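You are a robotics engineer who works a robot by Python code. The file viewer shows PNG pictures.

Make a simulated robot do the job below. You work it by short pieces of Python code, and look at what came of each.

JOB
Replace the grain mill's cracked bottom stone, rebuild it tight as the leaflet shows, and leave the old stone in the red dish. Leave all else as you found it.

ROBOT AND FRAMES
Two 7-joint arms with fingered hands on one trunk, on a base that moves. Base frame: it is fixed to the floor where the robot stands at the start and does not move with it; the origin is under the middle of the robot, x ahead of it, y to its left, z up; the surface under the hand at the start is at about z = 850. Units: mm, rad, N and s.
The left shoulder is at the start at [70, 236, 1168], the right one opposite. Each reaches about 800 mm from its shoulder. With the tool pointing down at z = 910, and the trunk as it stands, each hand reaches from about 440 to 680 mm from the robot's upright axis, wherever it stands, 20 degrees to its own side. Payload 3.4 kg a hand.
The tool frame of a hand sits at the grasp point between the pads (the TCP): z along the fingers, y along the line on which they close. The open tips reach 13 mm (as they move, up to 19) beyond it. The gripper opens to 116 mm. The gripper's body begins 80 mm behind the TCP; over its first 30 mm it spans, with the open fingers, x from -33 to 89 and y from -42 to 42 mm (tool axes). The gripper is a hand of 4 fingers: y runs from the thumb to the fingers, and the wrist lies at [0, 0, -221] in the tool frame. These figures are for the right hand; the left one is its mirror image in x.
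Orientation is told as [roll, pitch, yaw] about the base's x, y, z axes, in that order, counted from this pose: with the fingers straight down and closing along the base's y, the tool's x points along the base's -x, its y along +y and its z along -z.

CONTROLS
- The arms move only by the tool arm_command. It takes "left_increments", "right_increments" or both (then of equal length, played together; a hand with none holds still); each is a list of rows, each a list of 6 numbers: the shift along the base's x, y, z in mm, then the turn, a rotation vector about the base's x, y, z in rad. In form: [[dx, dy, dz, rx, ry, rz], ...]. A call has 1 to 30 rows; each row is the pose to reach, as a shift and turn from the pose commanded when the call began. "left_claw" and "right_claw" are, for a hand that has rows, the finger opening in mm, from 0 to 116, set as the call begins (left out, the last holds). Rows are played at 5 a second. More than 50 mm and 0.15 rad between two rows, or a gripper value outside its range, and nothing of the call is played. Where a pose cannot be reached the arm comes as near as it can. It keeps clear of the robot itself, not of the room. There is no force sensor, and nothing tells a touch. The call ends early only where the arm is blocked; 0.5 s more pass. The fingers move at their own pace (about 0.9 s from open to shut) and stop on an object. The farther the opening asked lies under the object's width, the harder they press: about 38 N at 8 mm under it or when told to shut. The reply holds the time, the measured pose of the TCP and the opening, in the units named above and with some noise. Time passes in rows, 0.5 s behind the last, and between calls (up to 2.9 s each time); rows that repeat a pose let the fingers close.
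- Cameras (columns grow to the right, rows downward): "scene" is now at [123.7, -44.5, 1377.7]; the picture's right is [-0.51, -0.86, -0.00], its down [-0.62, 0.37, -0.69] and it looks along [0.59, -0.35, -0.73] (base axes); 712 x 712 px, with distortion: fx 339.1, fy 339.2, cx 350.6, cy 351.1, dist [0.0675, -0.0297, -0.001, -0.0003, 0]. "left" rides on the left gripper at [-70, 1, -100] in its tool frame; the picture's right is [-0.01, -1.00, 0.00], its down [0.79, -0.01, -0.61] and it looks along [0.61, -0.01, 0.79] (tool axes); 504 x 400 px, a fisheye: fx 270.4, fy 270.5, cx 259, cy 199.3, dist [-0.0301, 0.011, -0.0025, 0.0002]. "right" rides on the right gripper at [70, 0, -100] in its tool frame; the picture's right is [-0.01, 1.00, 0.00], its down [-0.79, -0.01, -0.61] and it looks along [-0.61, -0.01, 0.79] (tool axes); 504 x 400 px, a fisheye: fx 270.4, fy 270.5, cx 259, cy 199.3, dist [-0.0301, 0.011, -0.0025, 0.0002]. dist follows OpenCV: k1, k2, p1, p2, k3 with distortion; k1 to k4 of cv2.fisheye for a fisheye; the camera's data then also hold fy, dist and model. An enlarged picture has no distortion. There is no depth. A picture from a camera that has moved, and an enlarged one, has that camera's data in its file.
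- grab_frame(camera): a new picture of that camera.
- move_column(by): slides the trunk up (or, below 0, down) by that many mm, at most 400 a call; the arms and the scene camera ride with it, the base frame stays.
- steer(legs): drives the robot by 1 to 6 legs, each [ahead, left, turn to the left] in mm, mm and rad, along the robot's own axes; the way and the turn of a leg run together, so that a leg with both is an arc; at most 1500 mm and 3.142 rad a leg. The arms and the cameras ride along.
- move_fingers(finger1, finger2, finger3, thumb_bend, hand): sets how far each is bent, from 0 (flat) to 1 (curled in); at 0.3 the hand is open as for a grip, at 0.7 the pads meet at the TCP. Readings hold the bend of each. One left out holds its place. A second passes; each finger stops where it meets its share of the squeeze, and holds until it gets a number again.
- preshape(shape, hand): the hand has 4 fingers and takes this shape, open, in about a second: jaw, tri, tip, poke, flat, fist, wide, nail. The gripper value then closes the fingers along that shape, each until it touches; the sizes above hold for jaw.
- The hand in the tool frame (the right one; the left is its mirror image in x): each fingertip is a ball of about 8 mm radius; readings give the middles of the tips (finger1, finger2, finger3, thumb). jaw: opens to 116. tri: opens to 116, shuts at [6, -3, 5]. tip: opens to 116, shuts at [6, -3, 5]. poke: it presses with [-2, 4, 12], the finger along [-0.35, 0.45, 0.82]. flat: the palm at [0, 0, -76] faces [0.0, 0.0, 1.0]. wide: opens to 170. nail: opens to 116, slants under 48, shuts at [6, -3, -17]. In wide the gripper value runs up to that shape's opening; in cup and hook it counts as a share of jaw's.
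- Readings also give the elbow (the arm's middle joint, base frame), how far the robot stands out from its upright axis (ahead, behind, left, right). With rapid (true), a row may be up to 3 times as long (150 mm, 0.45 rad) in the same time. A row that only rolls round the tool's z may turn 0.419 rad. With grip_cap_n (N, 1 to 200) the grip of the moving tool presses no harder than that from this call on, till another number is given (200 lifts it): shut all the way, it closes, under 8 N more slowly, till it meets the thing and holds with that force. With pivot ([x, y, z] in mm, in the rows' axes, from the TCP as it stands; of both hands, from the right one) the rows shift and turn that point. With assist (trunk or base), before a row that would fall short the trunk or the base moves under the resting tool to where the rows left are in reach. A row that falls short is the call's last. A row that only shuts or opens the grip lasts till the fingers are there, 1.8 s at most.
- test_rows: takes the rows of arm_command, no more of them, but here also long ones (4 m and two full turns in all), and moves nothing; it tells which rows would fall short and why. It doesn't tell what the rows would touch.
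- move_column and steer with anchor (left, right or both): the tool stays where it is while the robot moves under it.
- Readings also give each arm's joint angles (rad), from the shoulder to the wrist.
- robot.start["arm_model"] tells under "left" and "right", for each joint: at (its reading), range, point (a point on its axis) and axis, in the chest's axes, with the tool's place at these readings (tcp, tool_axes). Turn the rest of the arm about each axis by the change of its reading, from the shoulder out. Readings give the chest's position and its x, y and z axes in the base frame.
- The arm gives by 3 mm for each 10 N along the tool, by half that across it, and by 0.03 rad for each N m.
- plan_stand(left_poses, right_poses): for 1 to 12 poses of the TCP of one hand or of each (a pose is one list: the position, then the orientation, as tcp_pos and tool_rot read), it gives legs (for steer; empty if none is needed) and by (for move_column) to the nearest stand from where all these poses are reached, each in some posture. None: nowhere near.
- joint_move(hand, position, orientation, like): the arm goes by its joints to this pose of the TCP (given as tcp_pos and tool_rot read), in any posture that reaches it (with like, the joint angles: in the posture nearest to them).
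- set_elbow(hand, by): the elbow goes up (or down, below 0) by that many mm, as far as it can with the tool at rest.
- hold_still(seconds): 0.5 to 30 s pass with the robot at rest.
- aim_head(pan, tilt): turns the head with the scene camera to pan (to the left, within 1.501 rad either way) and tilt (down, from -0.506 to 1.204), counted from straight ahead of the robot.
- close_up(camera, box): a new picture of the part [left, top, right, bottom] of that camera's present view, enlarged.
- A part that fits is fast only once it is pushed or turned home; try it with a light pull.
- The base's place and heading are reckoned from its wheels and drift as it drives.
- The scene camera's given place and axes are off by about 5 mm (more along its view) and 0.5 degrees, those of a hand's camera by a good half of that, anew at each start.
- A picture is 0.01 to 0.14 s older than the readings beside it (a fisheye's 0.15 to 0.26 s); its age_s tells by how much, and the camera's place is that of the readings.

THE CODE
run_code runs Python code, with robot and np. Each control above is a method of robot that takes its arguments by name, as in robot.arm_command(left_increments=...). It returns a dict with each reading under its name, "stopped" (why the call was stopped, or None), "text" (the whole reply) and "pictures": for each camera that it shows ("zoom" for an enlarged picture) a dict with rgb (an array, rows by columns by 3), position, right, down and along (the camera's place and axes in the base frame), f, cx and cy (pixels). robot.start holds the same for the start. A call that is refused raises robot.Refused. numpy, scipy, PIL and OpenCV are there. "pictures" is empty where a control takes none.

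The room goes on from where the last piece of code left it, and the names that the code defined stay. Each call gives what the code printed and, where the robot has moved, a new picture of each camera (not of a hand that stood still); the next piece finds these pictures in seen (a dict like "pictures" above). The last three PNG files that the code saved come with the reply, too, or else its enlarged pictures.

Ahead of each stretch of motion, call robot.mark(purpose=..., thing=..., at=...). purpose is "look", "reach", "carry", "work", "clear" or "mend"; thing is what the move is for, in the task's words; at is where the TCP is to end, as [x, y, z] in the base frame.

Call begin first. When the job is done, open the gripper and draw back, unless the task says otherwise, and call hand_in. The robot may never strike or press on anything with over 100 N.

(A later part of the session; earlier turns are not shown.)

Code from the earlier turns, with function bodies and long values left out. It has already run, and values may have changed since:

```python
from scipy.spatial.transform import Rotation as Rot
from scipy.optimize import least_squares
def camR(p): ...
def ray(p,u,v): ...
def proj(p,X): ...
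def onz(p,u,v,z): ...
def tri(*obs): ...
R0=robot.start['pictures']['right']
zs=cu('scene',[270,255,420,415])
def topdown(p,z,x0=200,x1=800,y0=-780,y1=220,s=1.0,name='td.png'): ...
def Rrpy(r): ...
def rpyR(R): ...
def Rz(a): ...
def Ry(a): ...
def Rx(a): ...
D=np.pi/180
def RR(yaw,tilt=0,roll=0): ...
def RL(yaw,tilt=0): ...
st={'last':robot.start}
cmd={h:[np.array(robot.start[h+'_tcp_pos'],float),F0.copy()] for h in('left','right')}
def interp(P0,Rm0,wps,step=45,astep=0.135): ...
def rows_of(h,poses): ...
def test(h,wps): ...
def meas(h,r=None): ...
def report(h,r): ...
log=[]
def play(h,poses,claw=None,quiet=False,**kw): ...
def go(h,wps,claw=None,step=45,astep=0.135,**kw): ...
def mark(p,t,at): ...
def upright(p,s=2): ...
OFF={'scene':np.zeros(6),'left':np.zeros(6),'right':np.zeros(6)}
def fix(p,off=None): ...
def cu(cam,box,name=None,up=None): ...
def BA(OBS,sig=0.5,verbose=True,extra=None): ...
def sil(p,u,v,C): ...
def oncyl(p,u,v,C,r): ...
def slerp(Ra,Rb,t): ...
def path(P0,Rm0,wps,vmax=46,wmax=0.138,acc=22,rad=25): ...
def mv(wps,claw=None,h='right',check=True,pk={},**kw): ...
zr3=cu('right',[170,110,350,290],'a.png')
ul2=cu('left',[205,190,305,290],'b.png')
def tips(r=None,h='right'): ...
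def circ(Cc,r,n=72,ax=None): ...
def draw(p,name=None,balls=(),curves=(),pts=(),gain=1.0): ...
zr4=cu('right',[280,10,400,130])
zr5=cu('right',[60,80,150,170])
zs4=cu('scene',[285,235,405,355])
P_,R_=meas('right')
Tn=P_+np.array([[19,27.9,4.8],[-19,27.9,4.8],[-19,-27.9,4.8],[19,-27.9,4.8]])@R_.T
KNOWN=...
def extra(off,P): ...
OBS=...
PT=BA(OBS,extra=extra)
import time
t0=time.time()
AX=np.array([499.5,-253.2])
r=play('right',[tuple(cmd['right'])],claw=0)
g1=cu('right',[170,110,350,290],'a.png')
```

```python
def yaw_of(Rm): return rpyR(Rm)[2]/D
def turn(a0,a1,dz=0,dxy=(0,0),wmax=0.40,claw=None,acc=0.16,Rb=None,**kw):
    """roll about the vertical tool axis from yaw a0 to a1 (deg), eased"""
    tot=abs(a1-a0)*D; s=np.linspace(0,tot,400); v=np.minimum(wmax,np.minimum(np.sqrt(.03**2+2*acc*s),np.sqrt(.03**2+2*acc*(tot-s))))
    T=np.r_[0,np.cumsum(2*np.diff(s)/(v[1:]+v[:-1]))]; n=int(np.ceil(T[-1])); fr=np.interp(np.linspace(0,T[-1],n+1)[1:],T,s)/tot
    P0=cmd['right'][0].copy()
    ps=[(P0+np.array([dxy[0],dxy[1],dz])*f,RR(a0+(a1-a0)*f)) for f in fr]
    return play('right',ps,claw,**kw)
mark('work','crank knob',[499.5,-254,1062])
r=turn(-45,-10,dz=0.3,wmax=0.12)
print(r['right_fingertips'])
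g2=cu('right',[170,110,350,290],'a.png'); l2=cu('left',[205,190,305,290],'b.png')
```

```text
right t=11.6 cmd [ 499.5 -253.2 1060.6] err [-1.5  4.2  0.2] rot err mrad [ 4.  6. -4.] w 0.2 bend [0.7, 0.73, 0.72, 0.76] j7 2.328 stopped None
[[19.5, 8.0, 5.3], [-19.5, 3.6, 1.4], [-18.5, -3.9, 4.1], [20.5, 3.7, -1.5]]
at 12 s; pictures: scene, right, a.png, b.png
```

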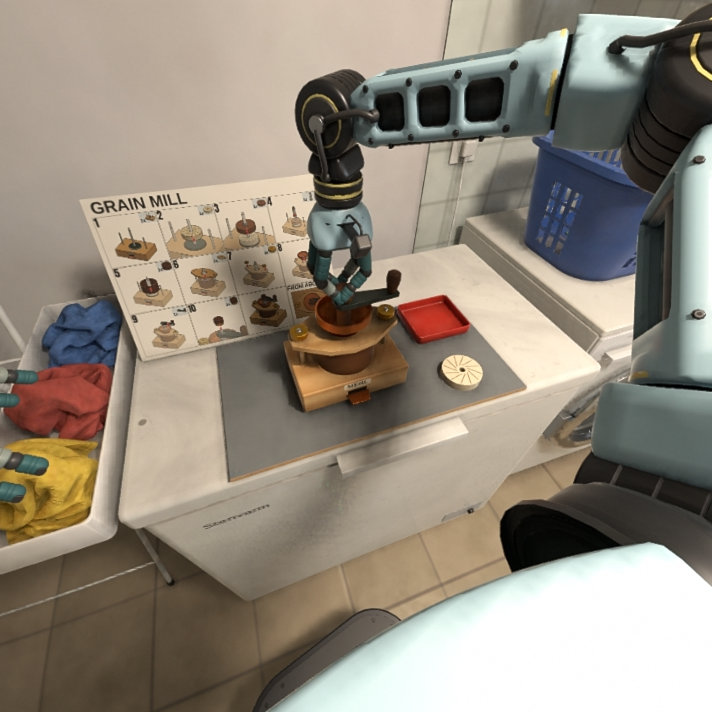

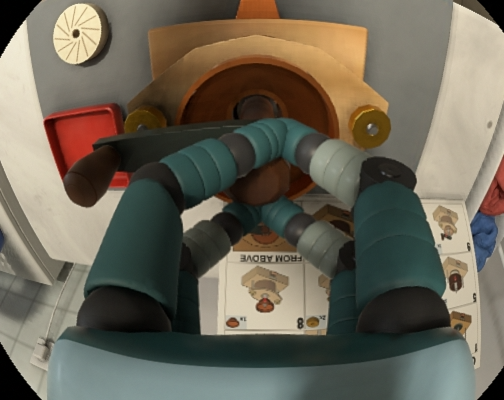

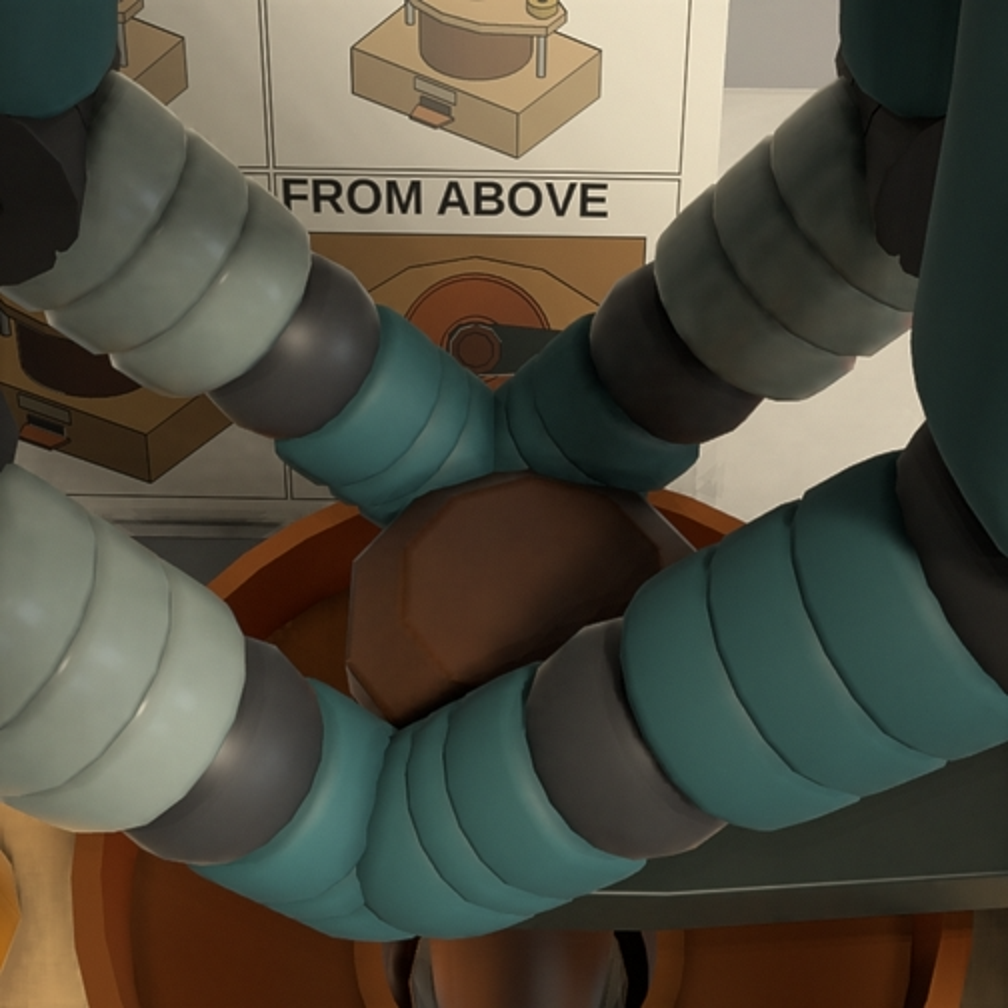

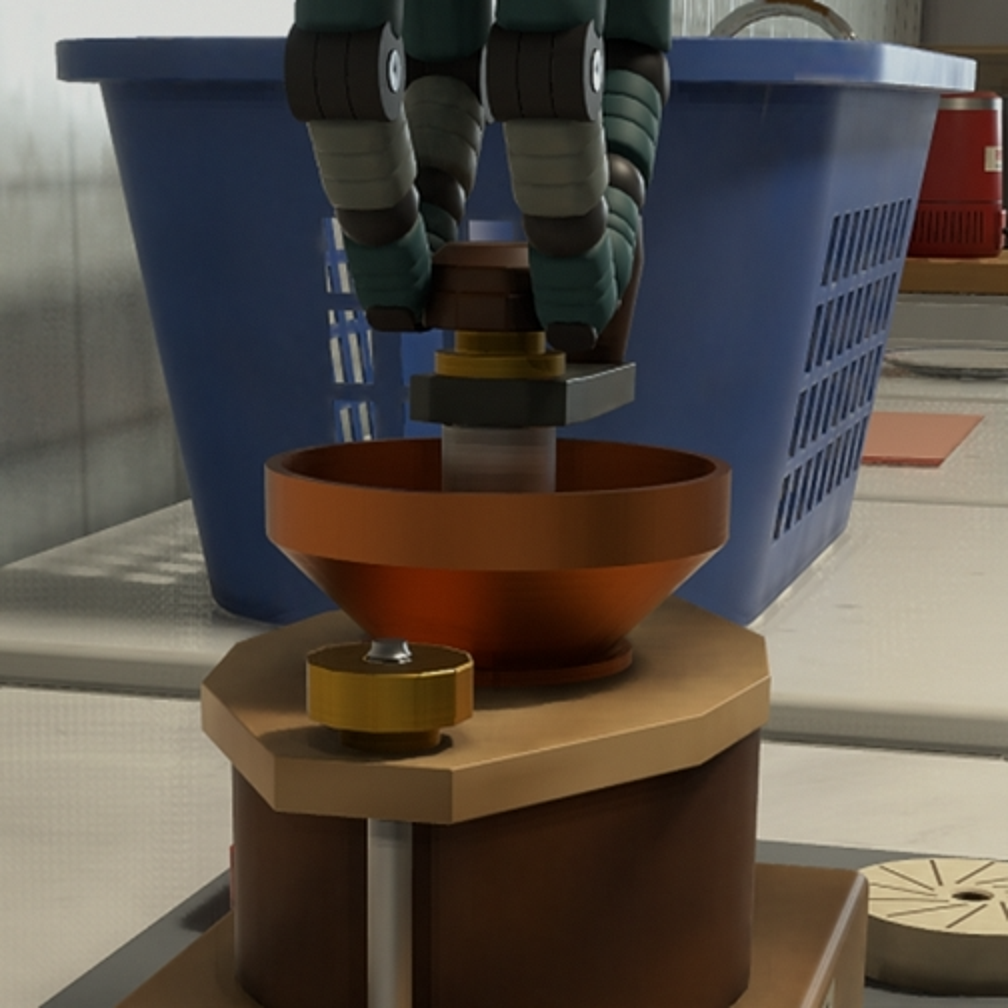

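```python
print(r['text'])
for l in log: print(l[3]['chest position'],l[3]['chest axes'][0],l[3]['chest axes'][1],l[3]['robot x, y, heading'],l[3]['right_elbow'],l[3]['right_joint angles'])
zs5=cu('scene',[270,255,420,415]); draw(zs5,'a.png',pts=PT.values())
ul3=cu('left',[190,135,330,275]); draw(ul3,'b.png',pts=PT.values())
```

```text
clock: 11.6
left_tcp_pos: [470.0, 163.0, 1049.7]
left_tool_rot: [0.0, 0.609, 1.642]
left_gripper_width: 116.0
left_shape: jaw
left_bend: [0.3, 0.3, 0.3, 0.3]
left_fingertips: [[-18.5, 66.4, 4.4], [18.2, 65.4, 4.3], [18.6, -66.4, 5.1], [-18.5, -66.4, 4.7]]
left_joint angles: [1.58, 1.103, -1.384, 1.84, -1.096, 1.311, 0.796]
left_elbow: [219.3, 470.7, 1175.5]
right_tcp_pos: [498.0, -249.0, 1060.8]
right_tool_rot: [0.003, 0.007, -0.179]
right_gripper_width: 0.2
right_shape: jaw
right_bend: [0.7, 0.73, 0.72, 0.76]
right_fingertips: [[19.5, 8.0, 5.3], [-19.5, 3.6, 1.4], [-18.5, -3.9, 4.1], [20.5, 3.7, -1.5]]
right_joint angles: [-0.716, 2.438, 0.738, 1.614, -0.948, 1.388, 2.328]
right_elbow: [230.2, -399.5, 1324.1]
right joints allow a turn about the tool's z of: [0.698, -5.411]
trunk travel left (down, up): [-675.0, 265.0]
robot x, y, heading: [-2.2, 3.4, 0.0]
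stands out: [549.0, 263.0, 538.0, 473.0]
chest position: [3.4, 2.2, 1168.9]
chest axes: [[1.0, -0.0001, -0.0031], [0.0001, 1.0, -0.0024], [0.0031, 0.0024, 1.0]]
head pan, tilt: [-0.539, 0.813]
[2.9, 0.2, 1166.7] [1.0, 0.0, -0.0019] [0.0, 1.0, 0.0003] [-2.1, 3.4, 0.0] [60.1, -490.5, 1273.4] [0.361, 1.972, -0.159, 2.199, -1.136, 1.527, 2.086]
[2.9, 0.5, 1169.4] [1.0, 0.0, -0.0027] [0.0, 1.0, -0.0002] [-2.1, 3.4, 0.0] [221.8, -387.5, 1342.2] [-0.62, 2.492, 0.682, 1.573, -0.853, 1.431, 2.887]
[2.9, 0.5, 1169.4] [1.0, 0.0, -0.0027] [0.0, 1.0, -0.0002] [-2.1, 3.4, 0.0] [228.9, -387.0, 1334.2] [-0.661, 2.489, 0.648, 1.613, -0.881, 1.344, 2.897]
[2.9, 0.9, 1169.4] [1.0, 0.0001, -0.0027] [-0.0001, 1.0, -0.0006] [-2.1, 3.4, 0.0] [228.9, -387.0, 1334.2] [-0.661, 2.489, 0.648, 1.613, -0.88, 1.344, 2.897]
[3.4, 2.2, 1168.9] [1.0, -0.0001, -0.0031] [0.0001, 1.0, -0.0024] [-2.2, 3.4, 0.0] [230.2, -399.5, 1324.1] [-0.716, 2.438, 0.738, 1.614, -0.948, 1.388, 2.328]
at 12 s; pictures: a.png, b.png
```

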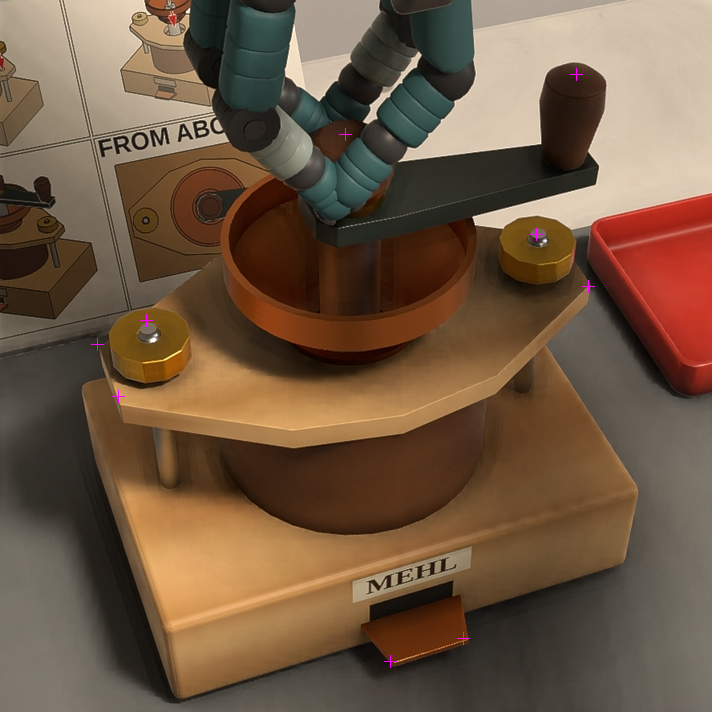

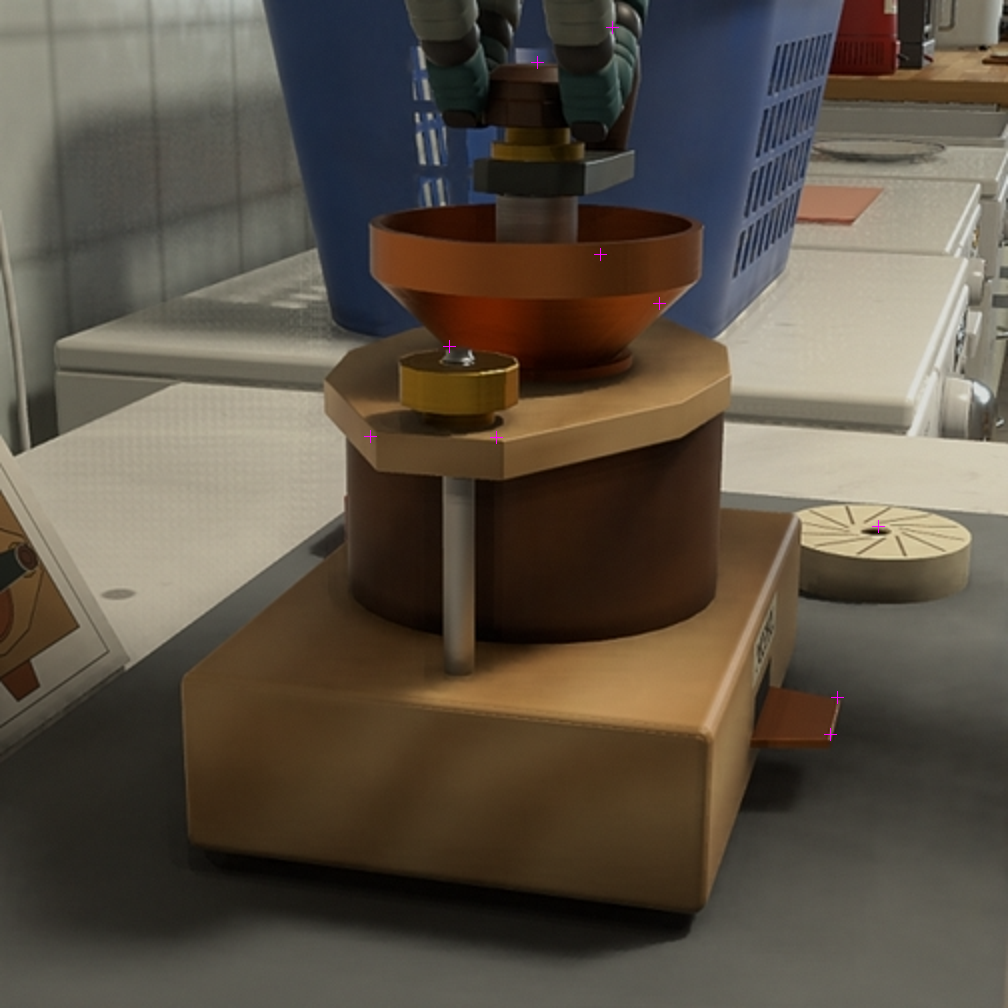

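```python
mark('mend','crank knob',[498,-253,1092])
r=play('right',[tuple(cmd['right'])],claw=36)
r=mv([([499,-253.5,1075],RR(-15)),([498,-253.5,1092],RR(-47))])
r=robot.preshape(shape='tri',hand='right'); st['last']=r
print(r['right_fingertips'],r['right_bend'],r['right_gripper_width'],r['right_tcp_pos'],r['chest position'])
g3=cu('right',[170,70,350,250],'a.png'); l3=cu('left',[205,190,305,290],'b.png')
```

```text
right t=13.2 cmd [ 499.5 -253.2 1060.6] err [-3.2  5.1  1.9] rot err mrad [ 1. 16. -4.] w 24.1 bend [0.7, 0.7, 0.66, 0.64] j7 2.321 stopped None
right t=15.2 cmd [ 498.  -253.5 1092. ] err [-0.2  2.  -0.8] rot err mrad [-1.  0.  2.] w 35.3 bend [0.57, 0.58, 0.58, 0.58] j7 2.948 stopped None
[[19.0, 63.8, 5.0], [-18.8, 64.4, 5.3], [-20.0, -64.9, 5.0], [19.0, -64.9, 4.9]] [0.31, 0.31, 0.31, 0.3] 115.4 [497.7, -251.6, 1091.0] [3.1, 1.0, 1168.7]
at 16 s; pictures: scene, right, a.png, b.png
```

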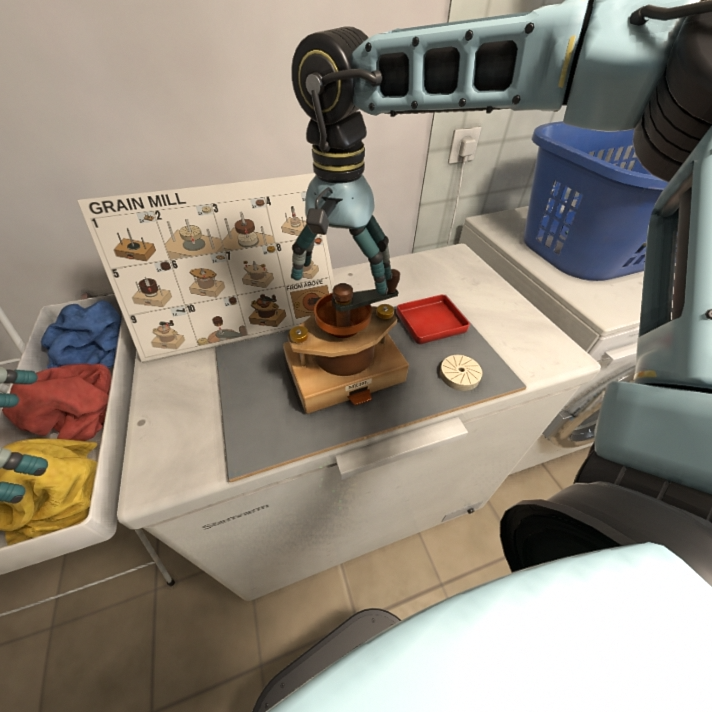

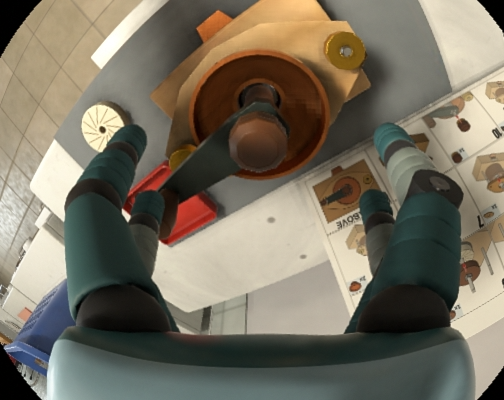

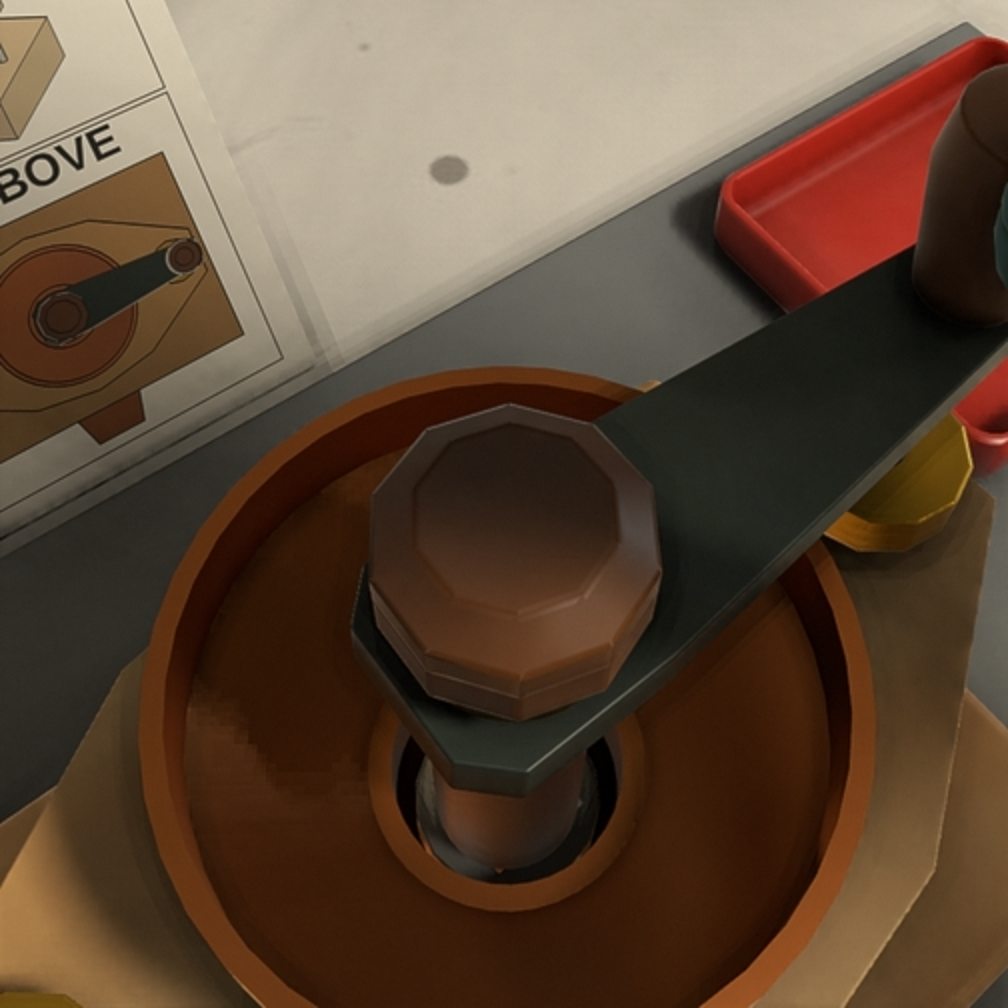

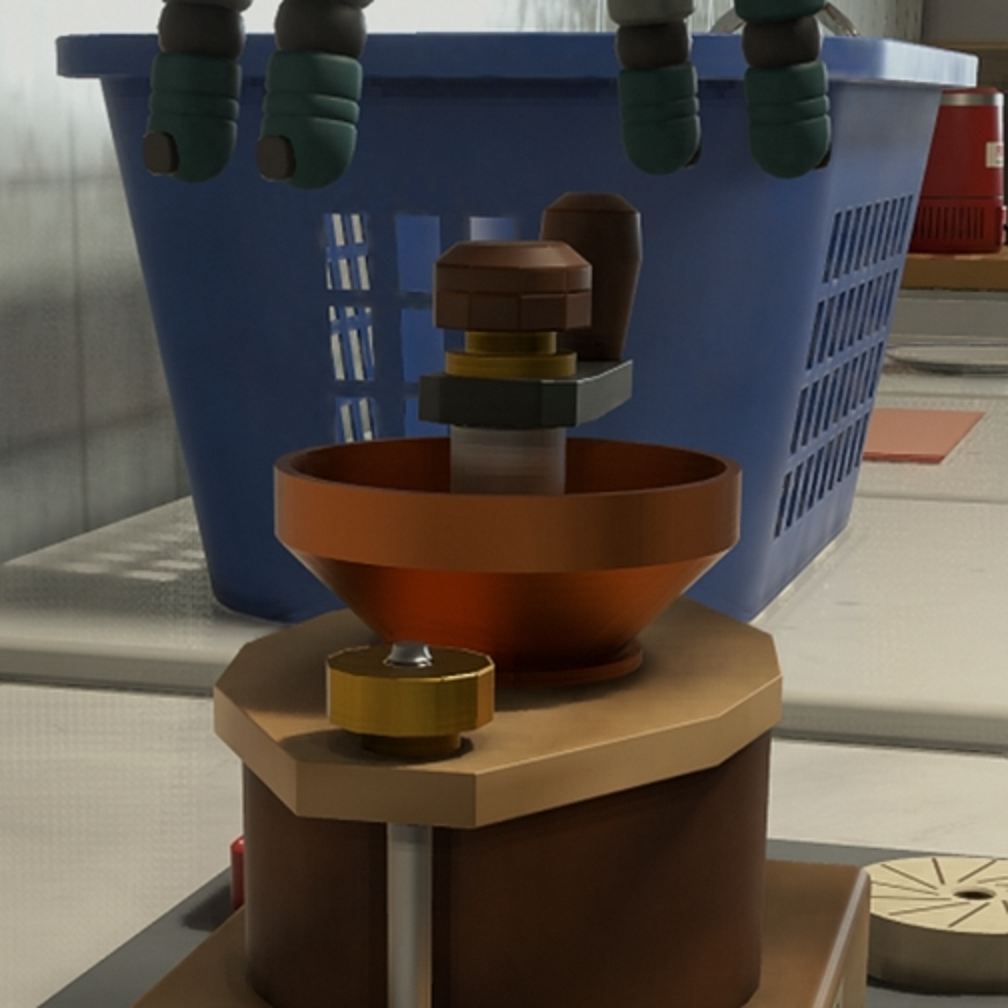

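```python
r=play('right',[tuple(cmd['right'])],claw=42)
print(r['right_fingertips'])
g3=cu('right',[150,70,370,290],'a.png')
```

```text
right t=17.6 cmd [ 498.  -253.5 1092. ] err [-0.3  1.9 -1. ] rot err mrad [-2.  2.  3.] w 39.8 bend [0.57, 0.57, 0.57, 0.57] j7 2.946 stopped None
[[19.6, 27.0, 4.4], [-19.5, 26.9, 2.6], [-19.0, -27.2, 4.0], [19.0, -26.4, 3.9]]
at 18 s; pictures: scene, right, a.png
```

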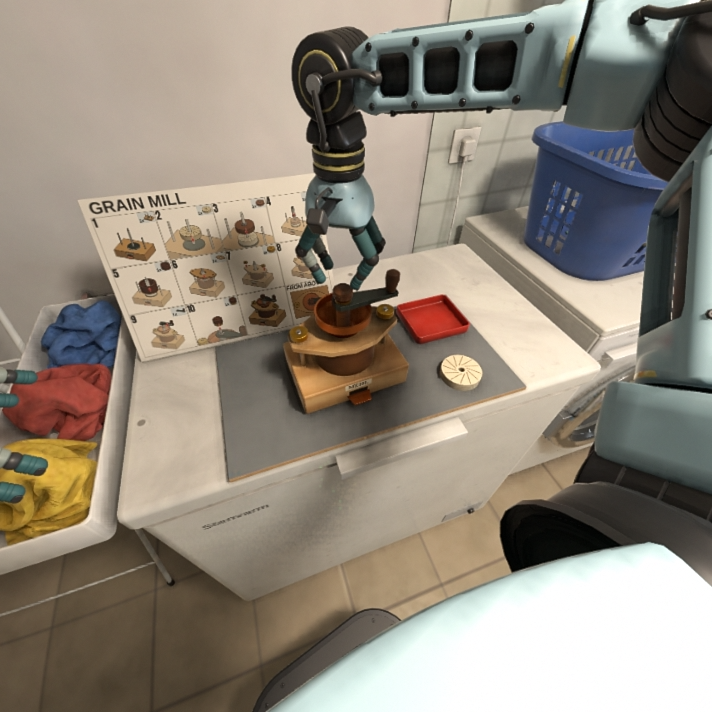

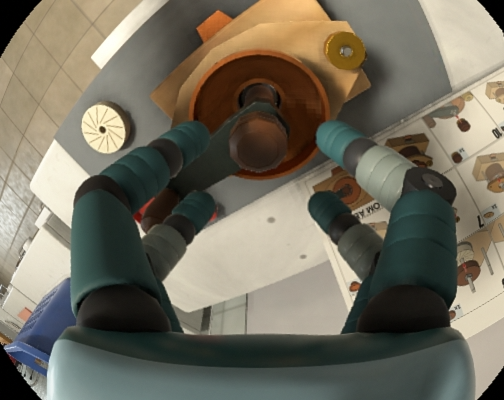

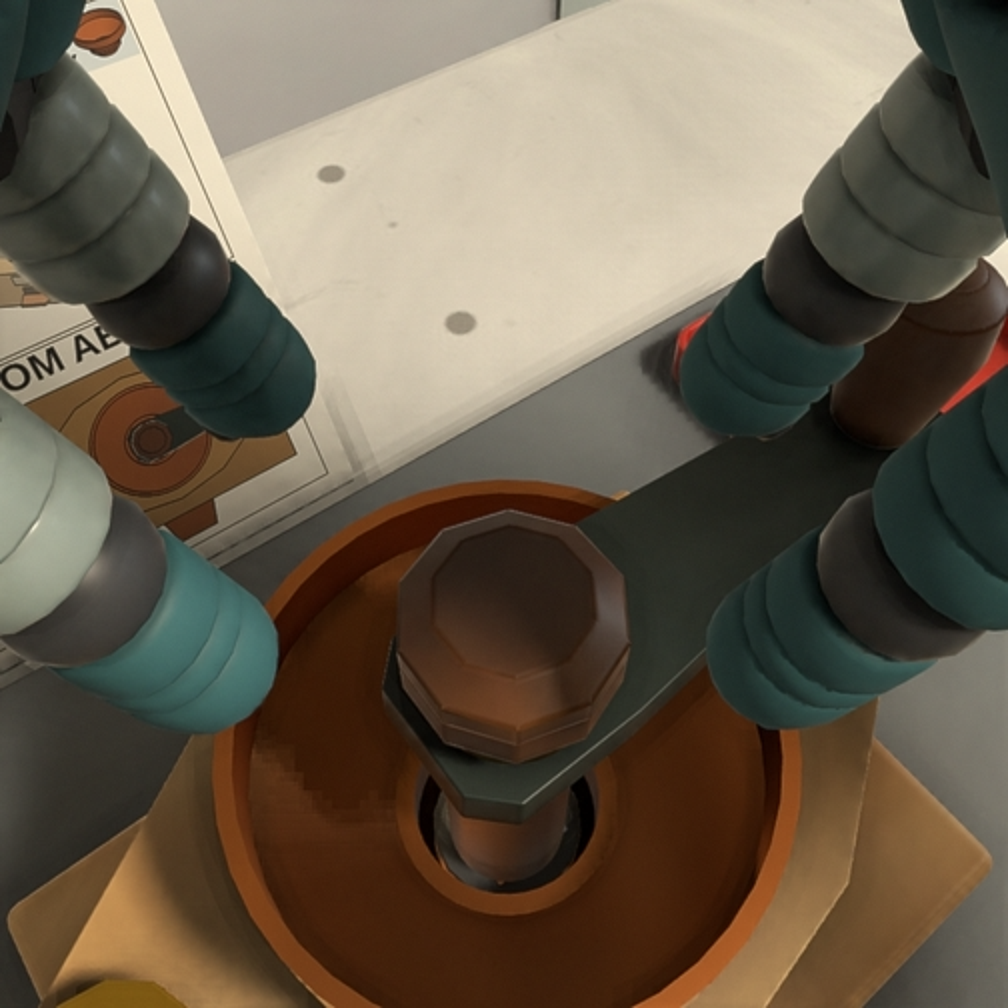

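```python
from scipy.ndimage import map_coordinates, gaussian_filter
def poly(Cc,r,n,ph,per=8,ax=None):
    a=ph+np.arange(n+1)*2*np.pi/n; V=np.stack([r*np.cos(a),r*np.sin(a),0*a],1)
    X=np.concatenate([V[i]+(V[i+1]-V[i])*np.linspace(0,1,per,endpoint=False)[:,None] for i in range(n)]+[V[-1:]])
    if ax is not None: X=X@ax.T
    return X+np.array(Cc,float)
def prep(p,s=1.5):
    k='g%.1f'%s
    if k not in p:
        im=np.sqrt(p['rgb'].astype(float)/255)*255
        p[k]=[gaussian_filter(im[...,c],s) for c in range(3)]
    return p[k]
def edgefit(model,x0,views,wins=(14,8,4,3),thr=0.6,prior=None,s=1.5,verbose=True):
    """model(x,k)->list of 3D polylines for view k"""
    x=np.array(x0,float); Q=[fix(p) for p in views]
    def pr(x,k):
        U=[];Nn=[]
        for c in model(x,k):
            uv=proj(Q[k],c); t=np.gradient(uv,axis=0); t/=np.linalg.norm(t,axis=1)[:,None]+1e-9
            U.append(uv); Nn.append(np.stack([-t[:,1],t[:,0]],1))
        return np.concatenate(U),np.concatenate(Nn)
    for w in wins:
        dat=[]
        for k,p in enumerate(views):
            uv,n=pr(x,k); o=np.arange(-w-1,w+1.01,.5); S=uv[:,None,:]+n[:,None,:]*o[None,:,None]
            pf=np.stack([map_coordinates(g,[S[...,1],S[...,0]],order=1,mode='nearest') for g in prep(p,s)],-1)
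            gr=np.linalg.norm(pf[:,2:]-pf[:,:-2],axis=-1); oo=o[1:-1]
            j=np.argmax(gr*np.exp(-.5*(oo/w)**2)[None],1); ii=np.arange(len(j))
            for _ in range(3):
                jl=np.clip(j-1,0,len(oo)-1); jr=np.clip(j+1,0,len(oo)-1); j=np.where(gr[ii,jr]>gr[ii,j],jr,np.where(gr[ii,jl]>gr[ii,j],jl,j))
            H,W=p['rgb'].shape[:2]
            ok=(gr[ii,j]>thr)&(j>0)&(j<len(oo)-1)&(uv[:,0]>3)&(uv[:,0]<W-4)&(uv[:,1]>3)&(uv[:,1]<H-4)
            dat.append((uv+n*oo[j][:,None],n,ok))
        def res(xx):
            r=[((pr(xx,k)[0]-t)*n).sum(1)[ok] for k,(t,n,ok) in enumerate(dat)]
            if prior is not None: r.append((xx-np.array(x0))/np.array(prior))
            return np.concatenate(r)
        sol=least_squares(res,x,loss='cauchy',f_scale=max(.8,w/5),x_scale='jac'); x=sol.x
    if verbose: print('fit',x,'n',[int(d[2].sum()) for d in dat],'inl',round(float(np.mean(abs(sol.fun)<1.5)),2))
    return x
X=onz(fix(g3),514,603,1065); print(X)
mk=lambda x,k:[poly([x[0],x[1],1065],x[2],10,x[4]*D),poly([x[0],x[1],x[5]],x[3],10,x[4]*D)]
xk=edgefit(mk,[X[0],X[1],10.5,15.3,-45,1061],[g3],prior=[3,3,1,1,10,.5])
draw(g3,'a.png',curves=mk(xk,0),gain=1.5)
draw(l3,'b.png',curves=mk(xk,0),gain=1.5)
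```

```text
[ 495.36 -252.64 1065.  ]
fit [ 496.   -253.01   11.42   16.44  -45.08 1061.03] n [152] inl 0.94
at 18 s; pictures: a.png, b.png
```

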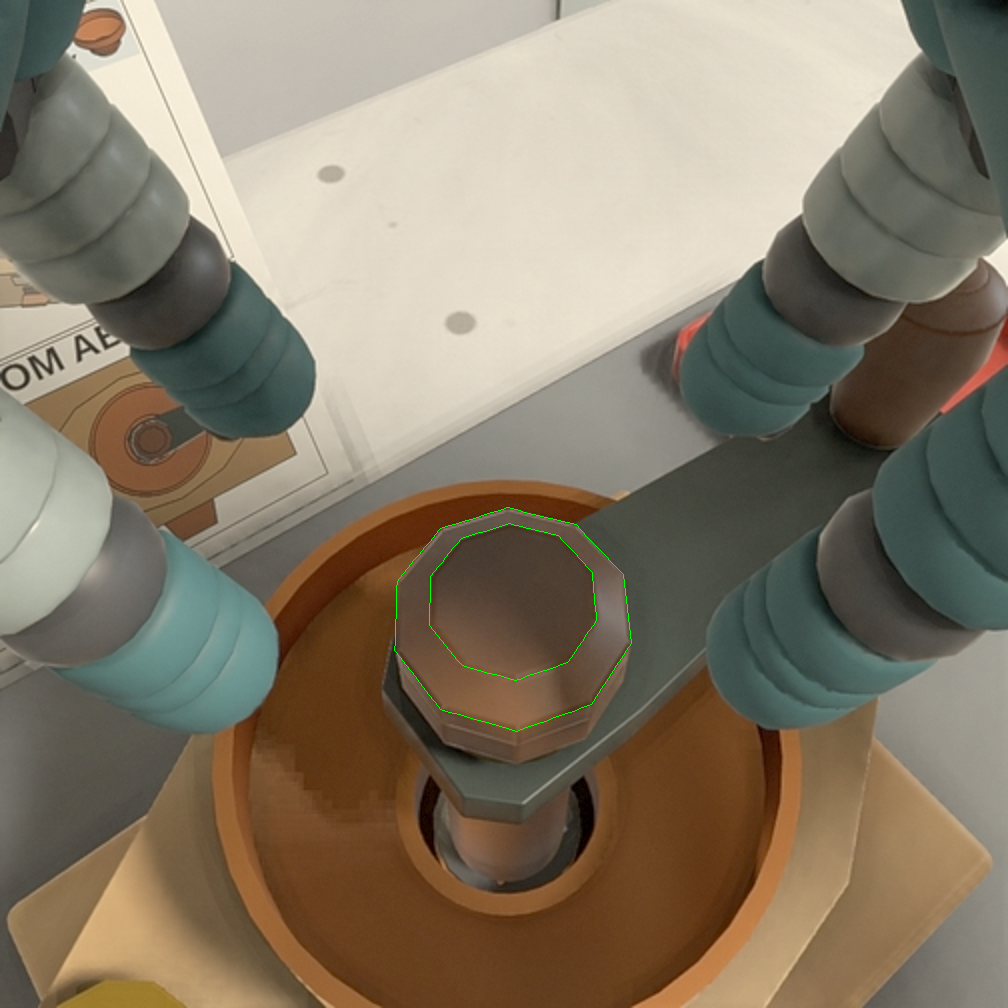

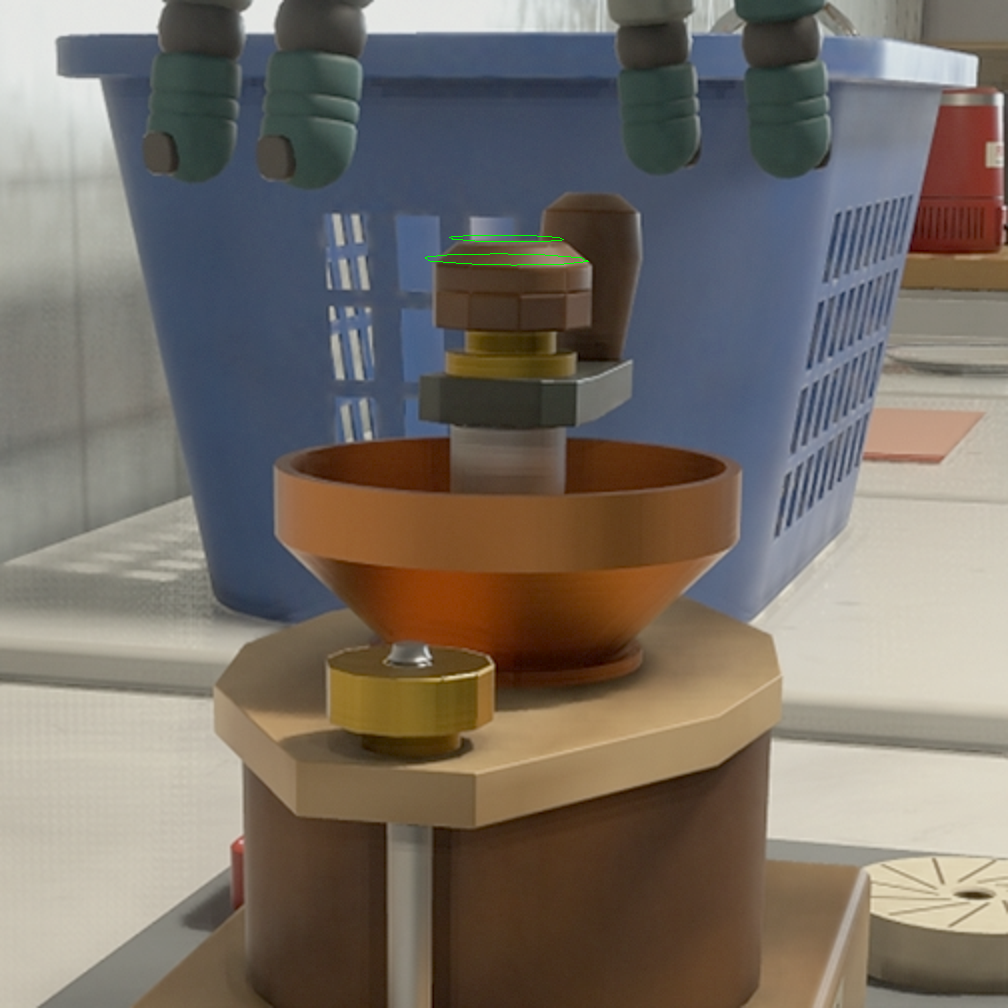

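```python
def tcp_for(Pp,Rm,off=(19,0,5)): return np.array(Pp,float)-Rm@np.array(off,float)
ERR=np.array([-0.4,1.9,-0.5])
KN=np.array([495.4,-252.8,1055.3])
Pg=tcp_for(KN,RR(-45))-ERR
mark('reach','crank knob',Pg)
r=mv([(Pg+[0,0,22],RR(-45)),(Pg,RR(-45),12)])
g4=cu('right',[150,70,370,290],'a.png'); l4=cu('left',[205,190,305,290],'b.png')
print(tips(), r['right_fingertips'])
```

```text
right t=18.7 cmd [ 509.24 -268.14 1060.8 ] err [-1.44  0.74 -1.7 ] rot err mrad [-2.  6. -3.] w 41.9 bend [0.56, 0.56, 0.56, 0.55] j7 2.887 stopped None
[[ 514.79 -233.49 1054.28]
 [ 541.02 -260.29 1053.27]
 [ 500.47 -301.62 1054.02]
 [ 473.46 -274.74 1054.83]] [[19.1, 28.9, 4.7], [-18.4, 28.6, 5.6], [-19.1, -29.3, 5.2], [19.0, -29.5, 4.5]]
at 19 s; pictures: scene, right, a.png, b.png
```

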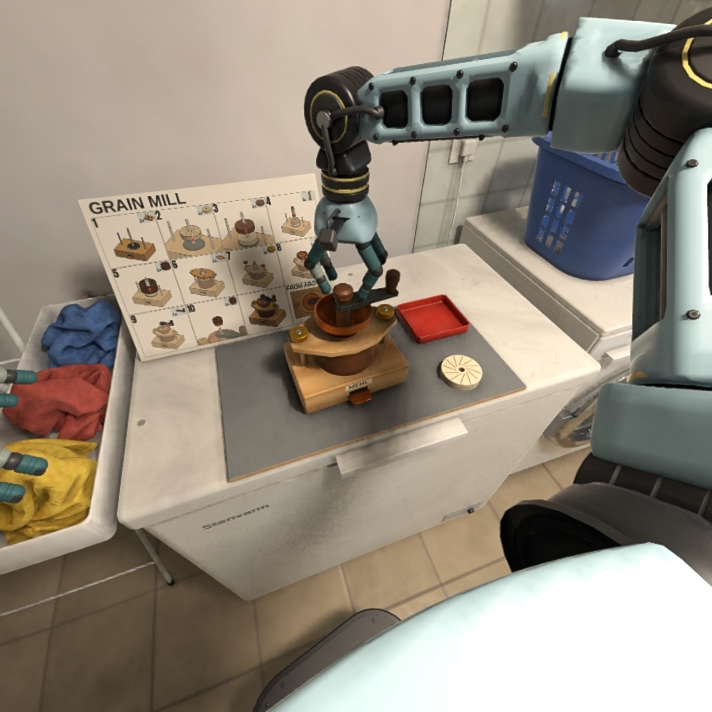

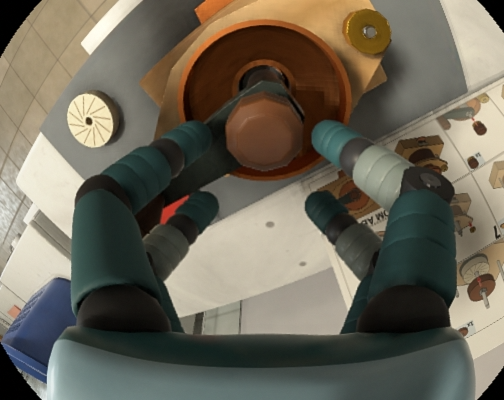

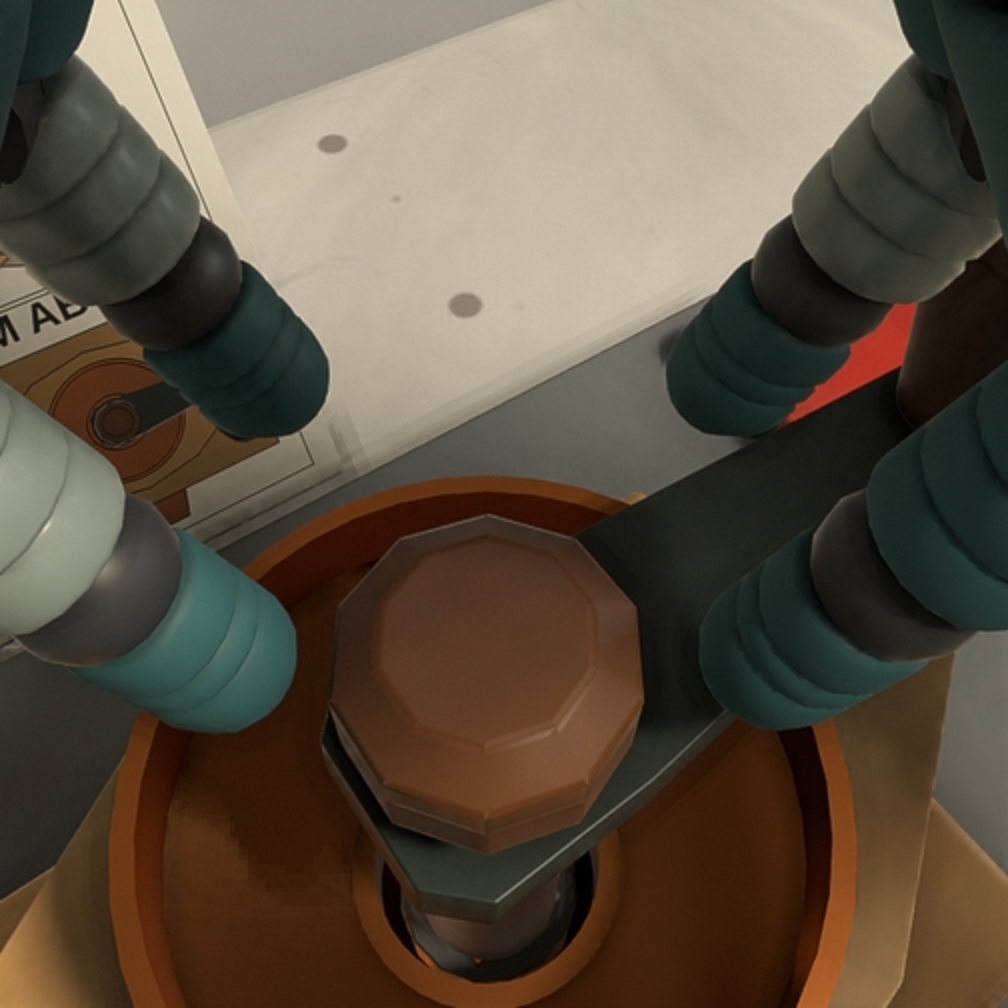

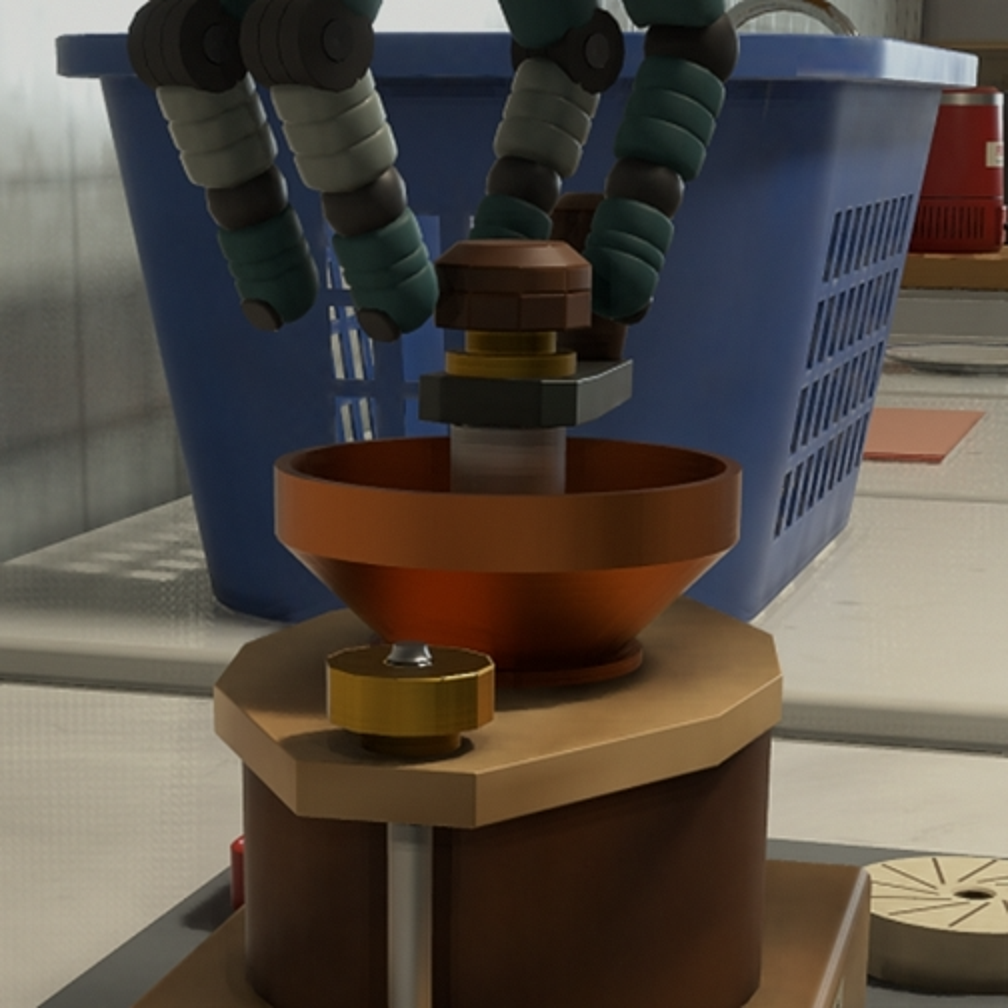

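```python
def intool(X,r=None):
    P,Rm=meas('right',r); return (np.array(X)-P)@Rm
mk2=lambda x,k:[poly([x[0],x[1],x[5]+4],x[2],10,x[4]*D),poly([x[0],x[1],x[5]],x[3],10,x[4]*D)]
for views in ([g4],[g3,g4]):
    xk=edgefit(mk2,[496,-253,11.4,16.3,-45,1061],views,prior=[3,3,1,1,10,.3 if len(views)==1 else 5])
    print(intool([xk[0],xk[1],xk[5]]))
draw(g4,'a.png',curves=mk2(xk,0),balls=[(t,8) for t in tips()],gain=1.5)
print(sil(l4,434,290,KN),sil(l4,592,290,KN),sil(l4,592,266,KN),sil(l4,592,326,KN))
draw(l4,'b.png',curves=mk2(xk,0),balls=[(t,8) for t in tips()],gain=1.5)
```

```text
fit [ 496.22 -252.47   12.32   16.99  -41.3  1061.06] n [105] inl 0.63
[18.75  2.31 -1.92]
fit [ 492.4  -248.97   10.41   15.11  -45.11 1071.8 ] n [149, 94] inl 0.78
[ 23.97   2.   -12.64]
(-14.7, 1055.0) (16.4, 1055.4) (16.3, 1060.0) (16.6, 1048.4)
at 19 s; pictures: a.png, b.png
```

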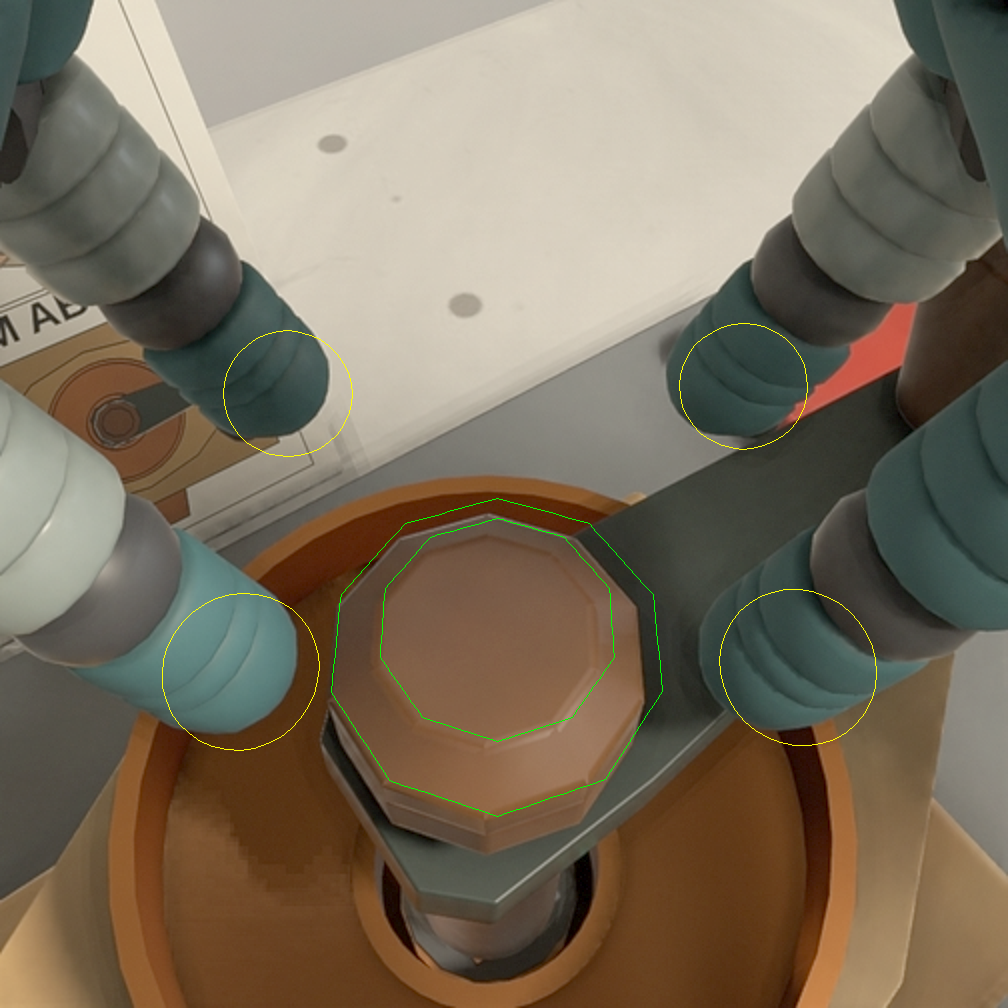

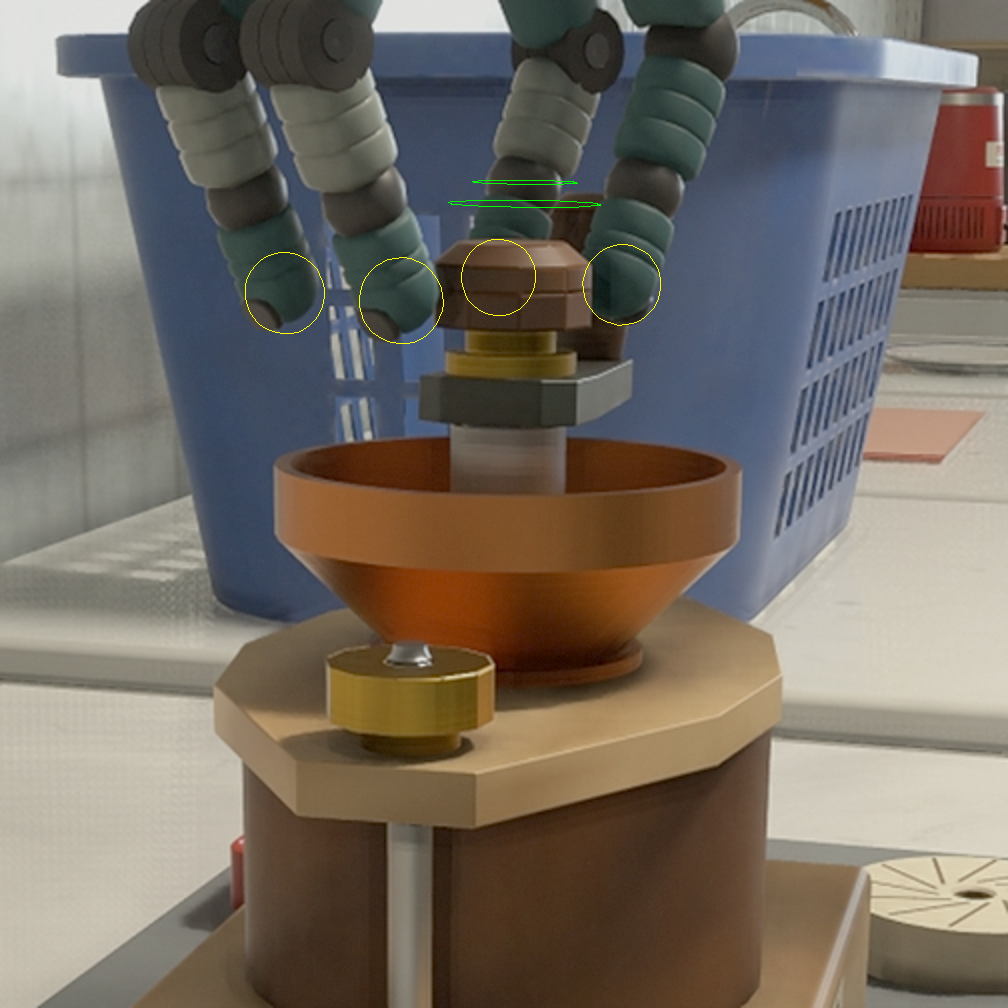

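```python
def cam_in_tool(p,r):
    P,Rm=meas('right',r); R=camR(p)
    if p.get('flip'): R=R*np.array([-1,-1,1])[:,None]
    return (np.array(p['position'])-P)@Rm, (R@Rm)
ref=None
for n,p,r_ in [('R0',R0,robot.start),('zr3',zr3,log[1][3]),('g1',g1,log[3][3]),('g2',g2,log[4][3]),('g3',g3,log[7][3]),('g4',g4,log[8][3])]:
    t,R=cam_in_tool(p,r_); ref=R if ref is None else ref
    print(n,t,np.round(Rot.from_matrix(R.T@ref).as_rotvec()*1000,1),r_['right_tcp_pos'])
print(len(log))
```

```text
R0 [ 70.2    0.6  -98.66] [0. 0. 0.] [339.7, -364.0, 1050.1]
zr3 [ 70.29  -1.4  -98.85] [ 0.9  2.6 -3. ] [496.0, -251.3, 1095.1]
g1 [  69.87    0.29 -100.85] [-1.1  2.9 -1.6] [498.2, -251.1, 1060.6]
g2 [ 71.04   0.38 -99.6 ] [ 2.4  3.1 -1.9] [498.0, -249.0, 1060.8]
g3 [  69.62   -2.29 -100.99] [-4.4  2.9 -2.5] [497.7, -251.6, 1091.0]
g4 [  69.46    0.2  -101.2 ] [-4.   4.  -0.2] [507.8, -267.4, 1059.1]
9
at 19 s; pictures: none, as the robot has not moved
```

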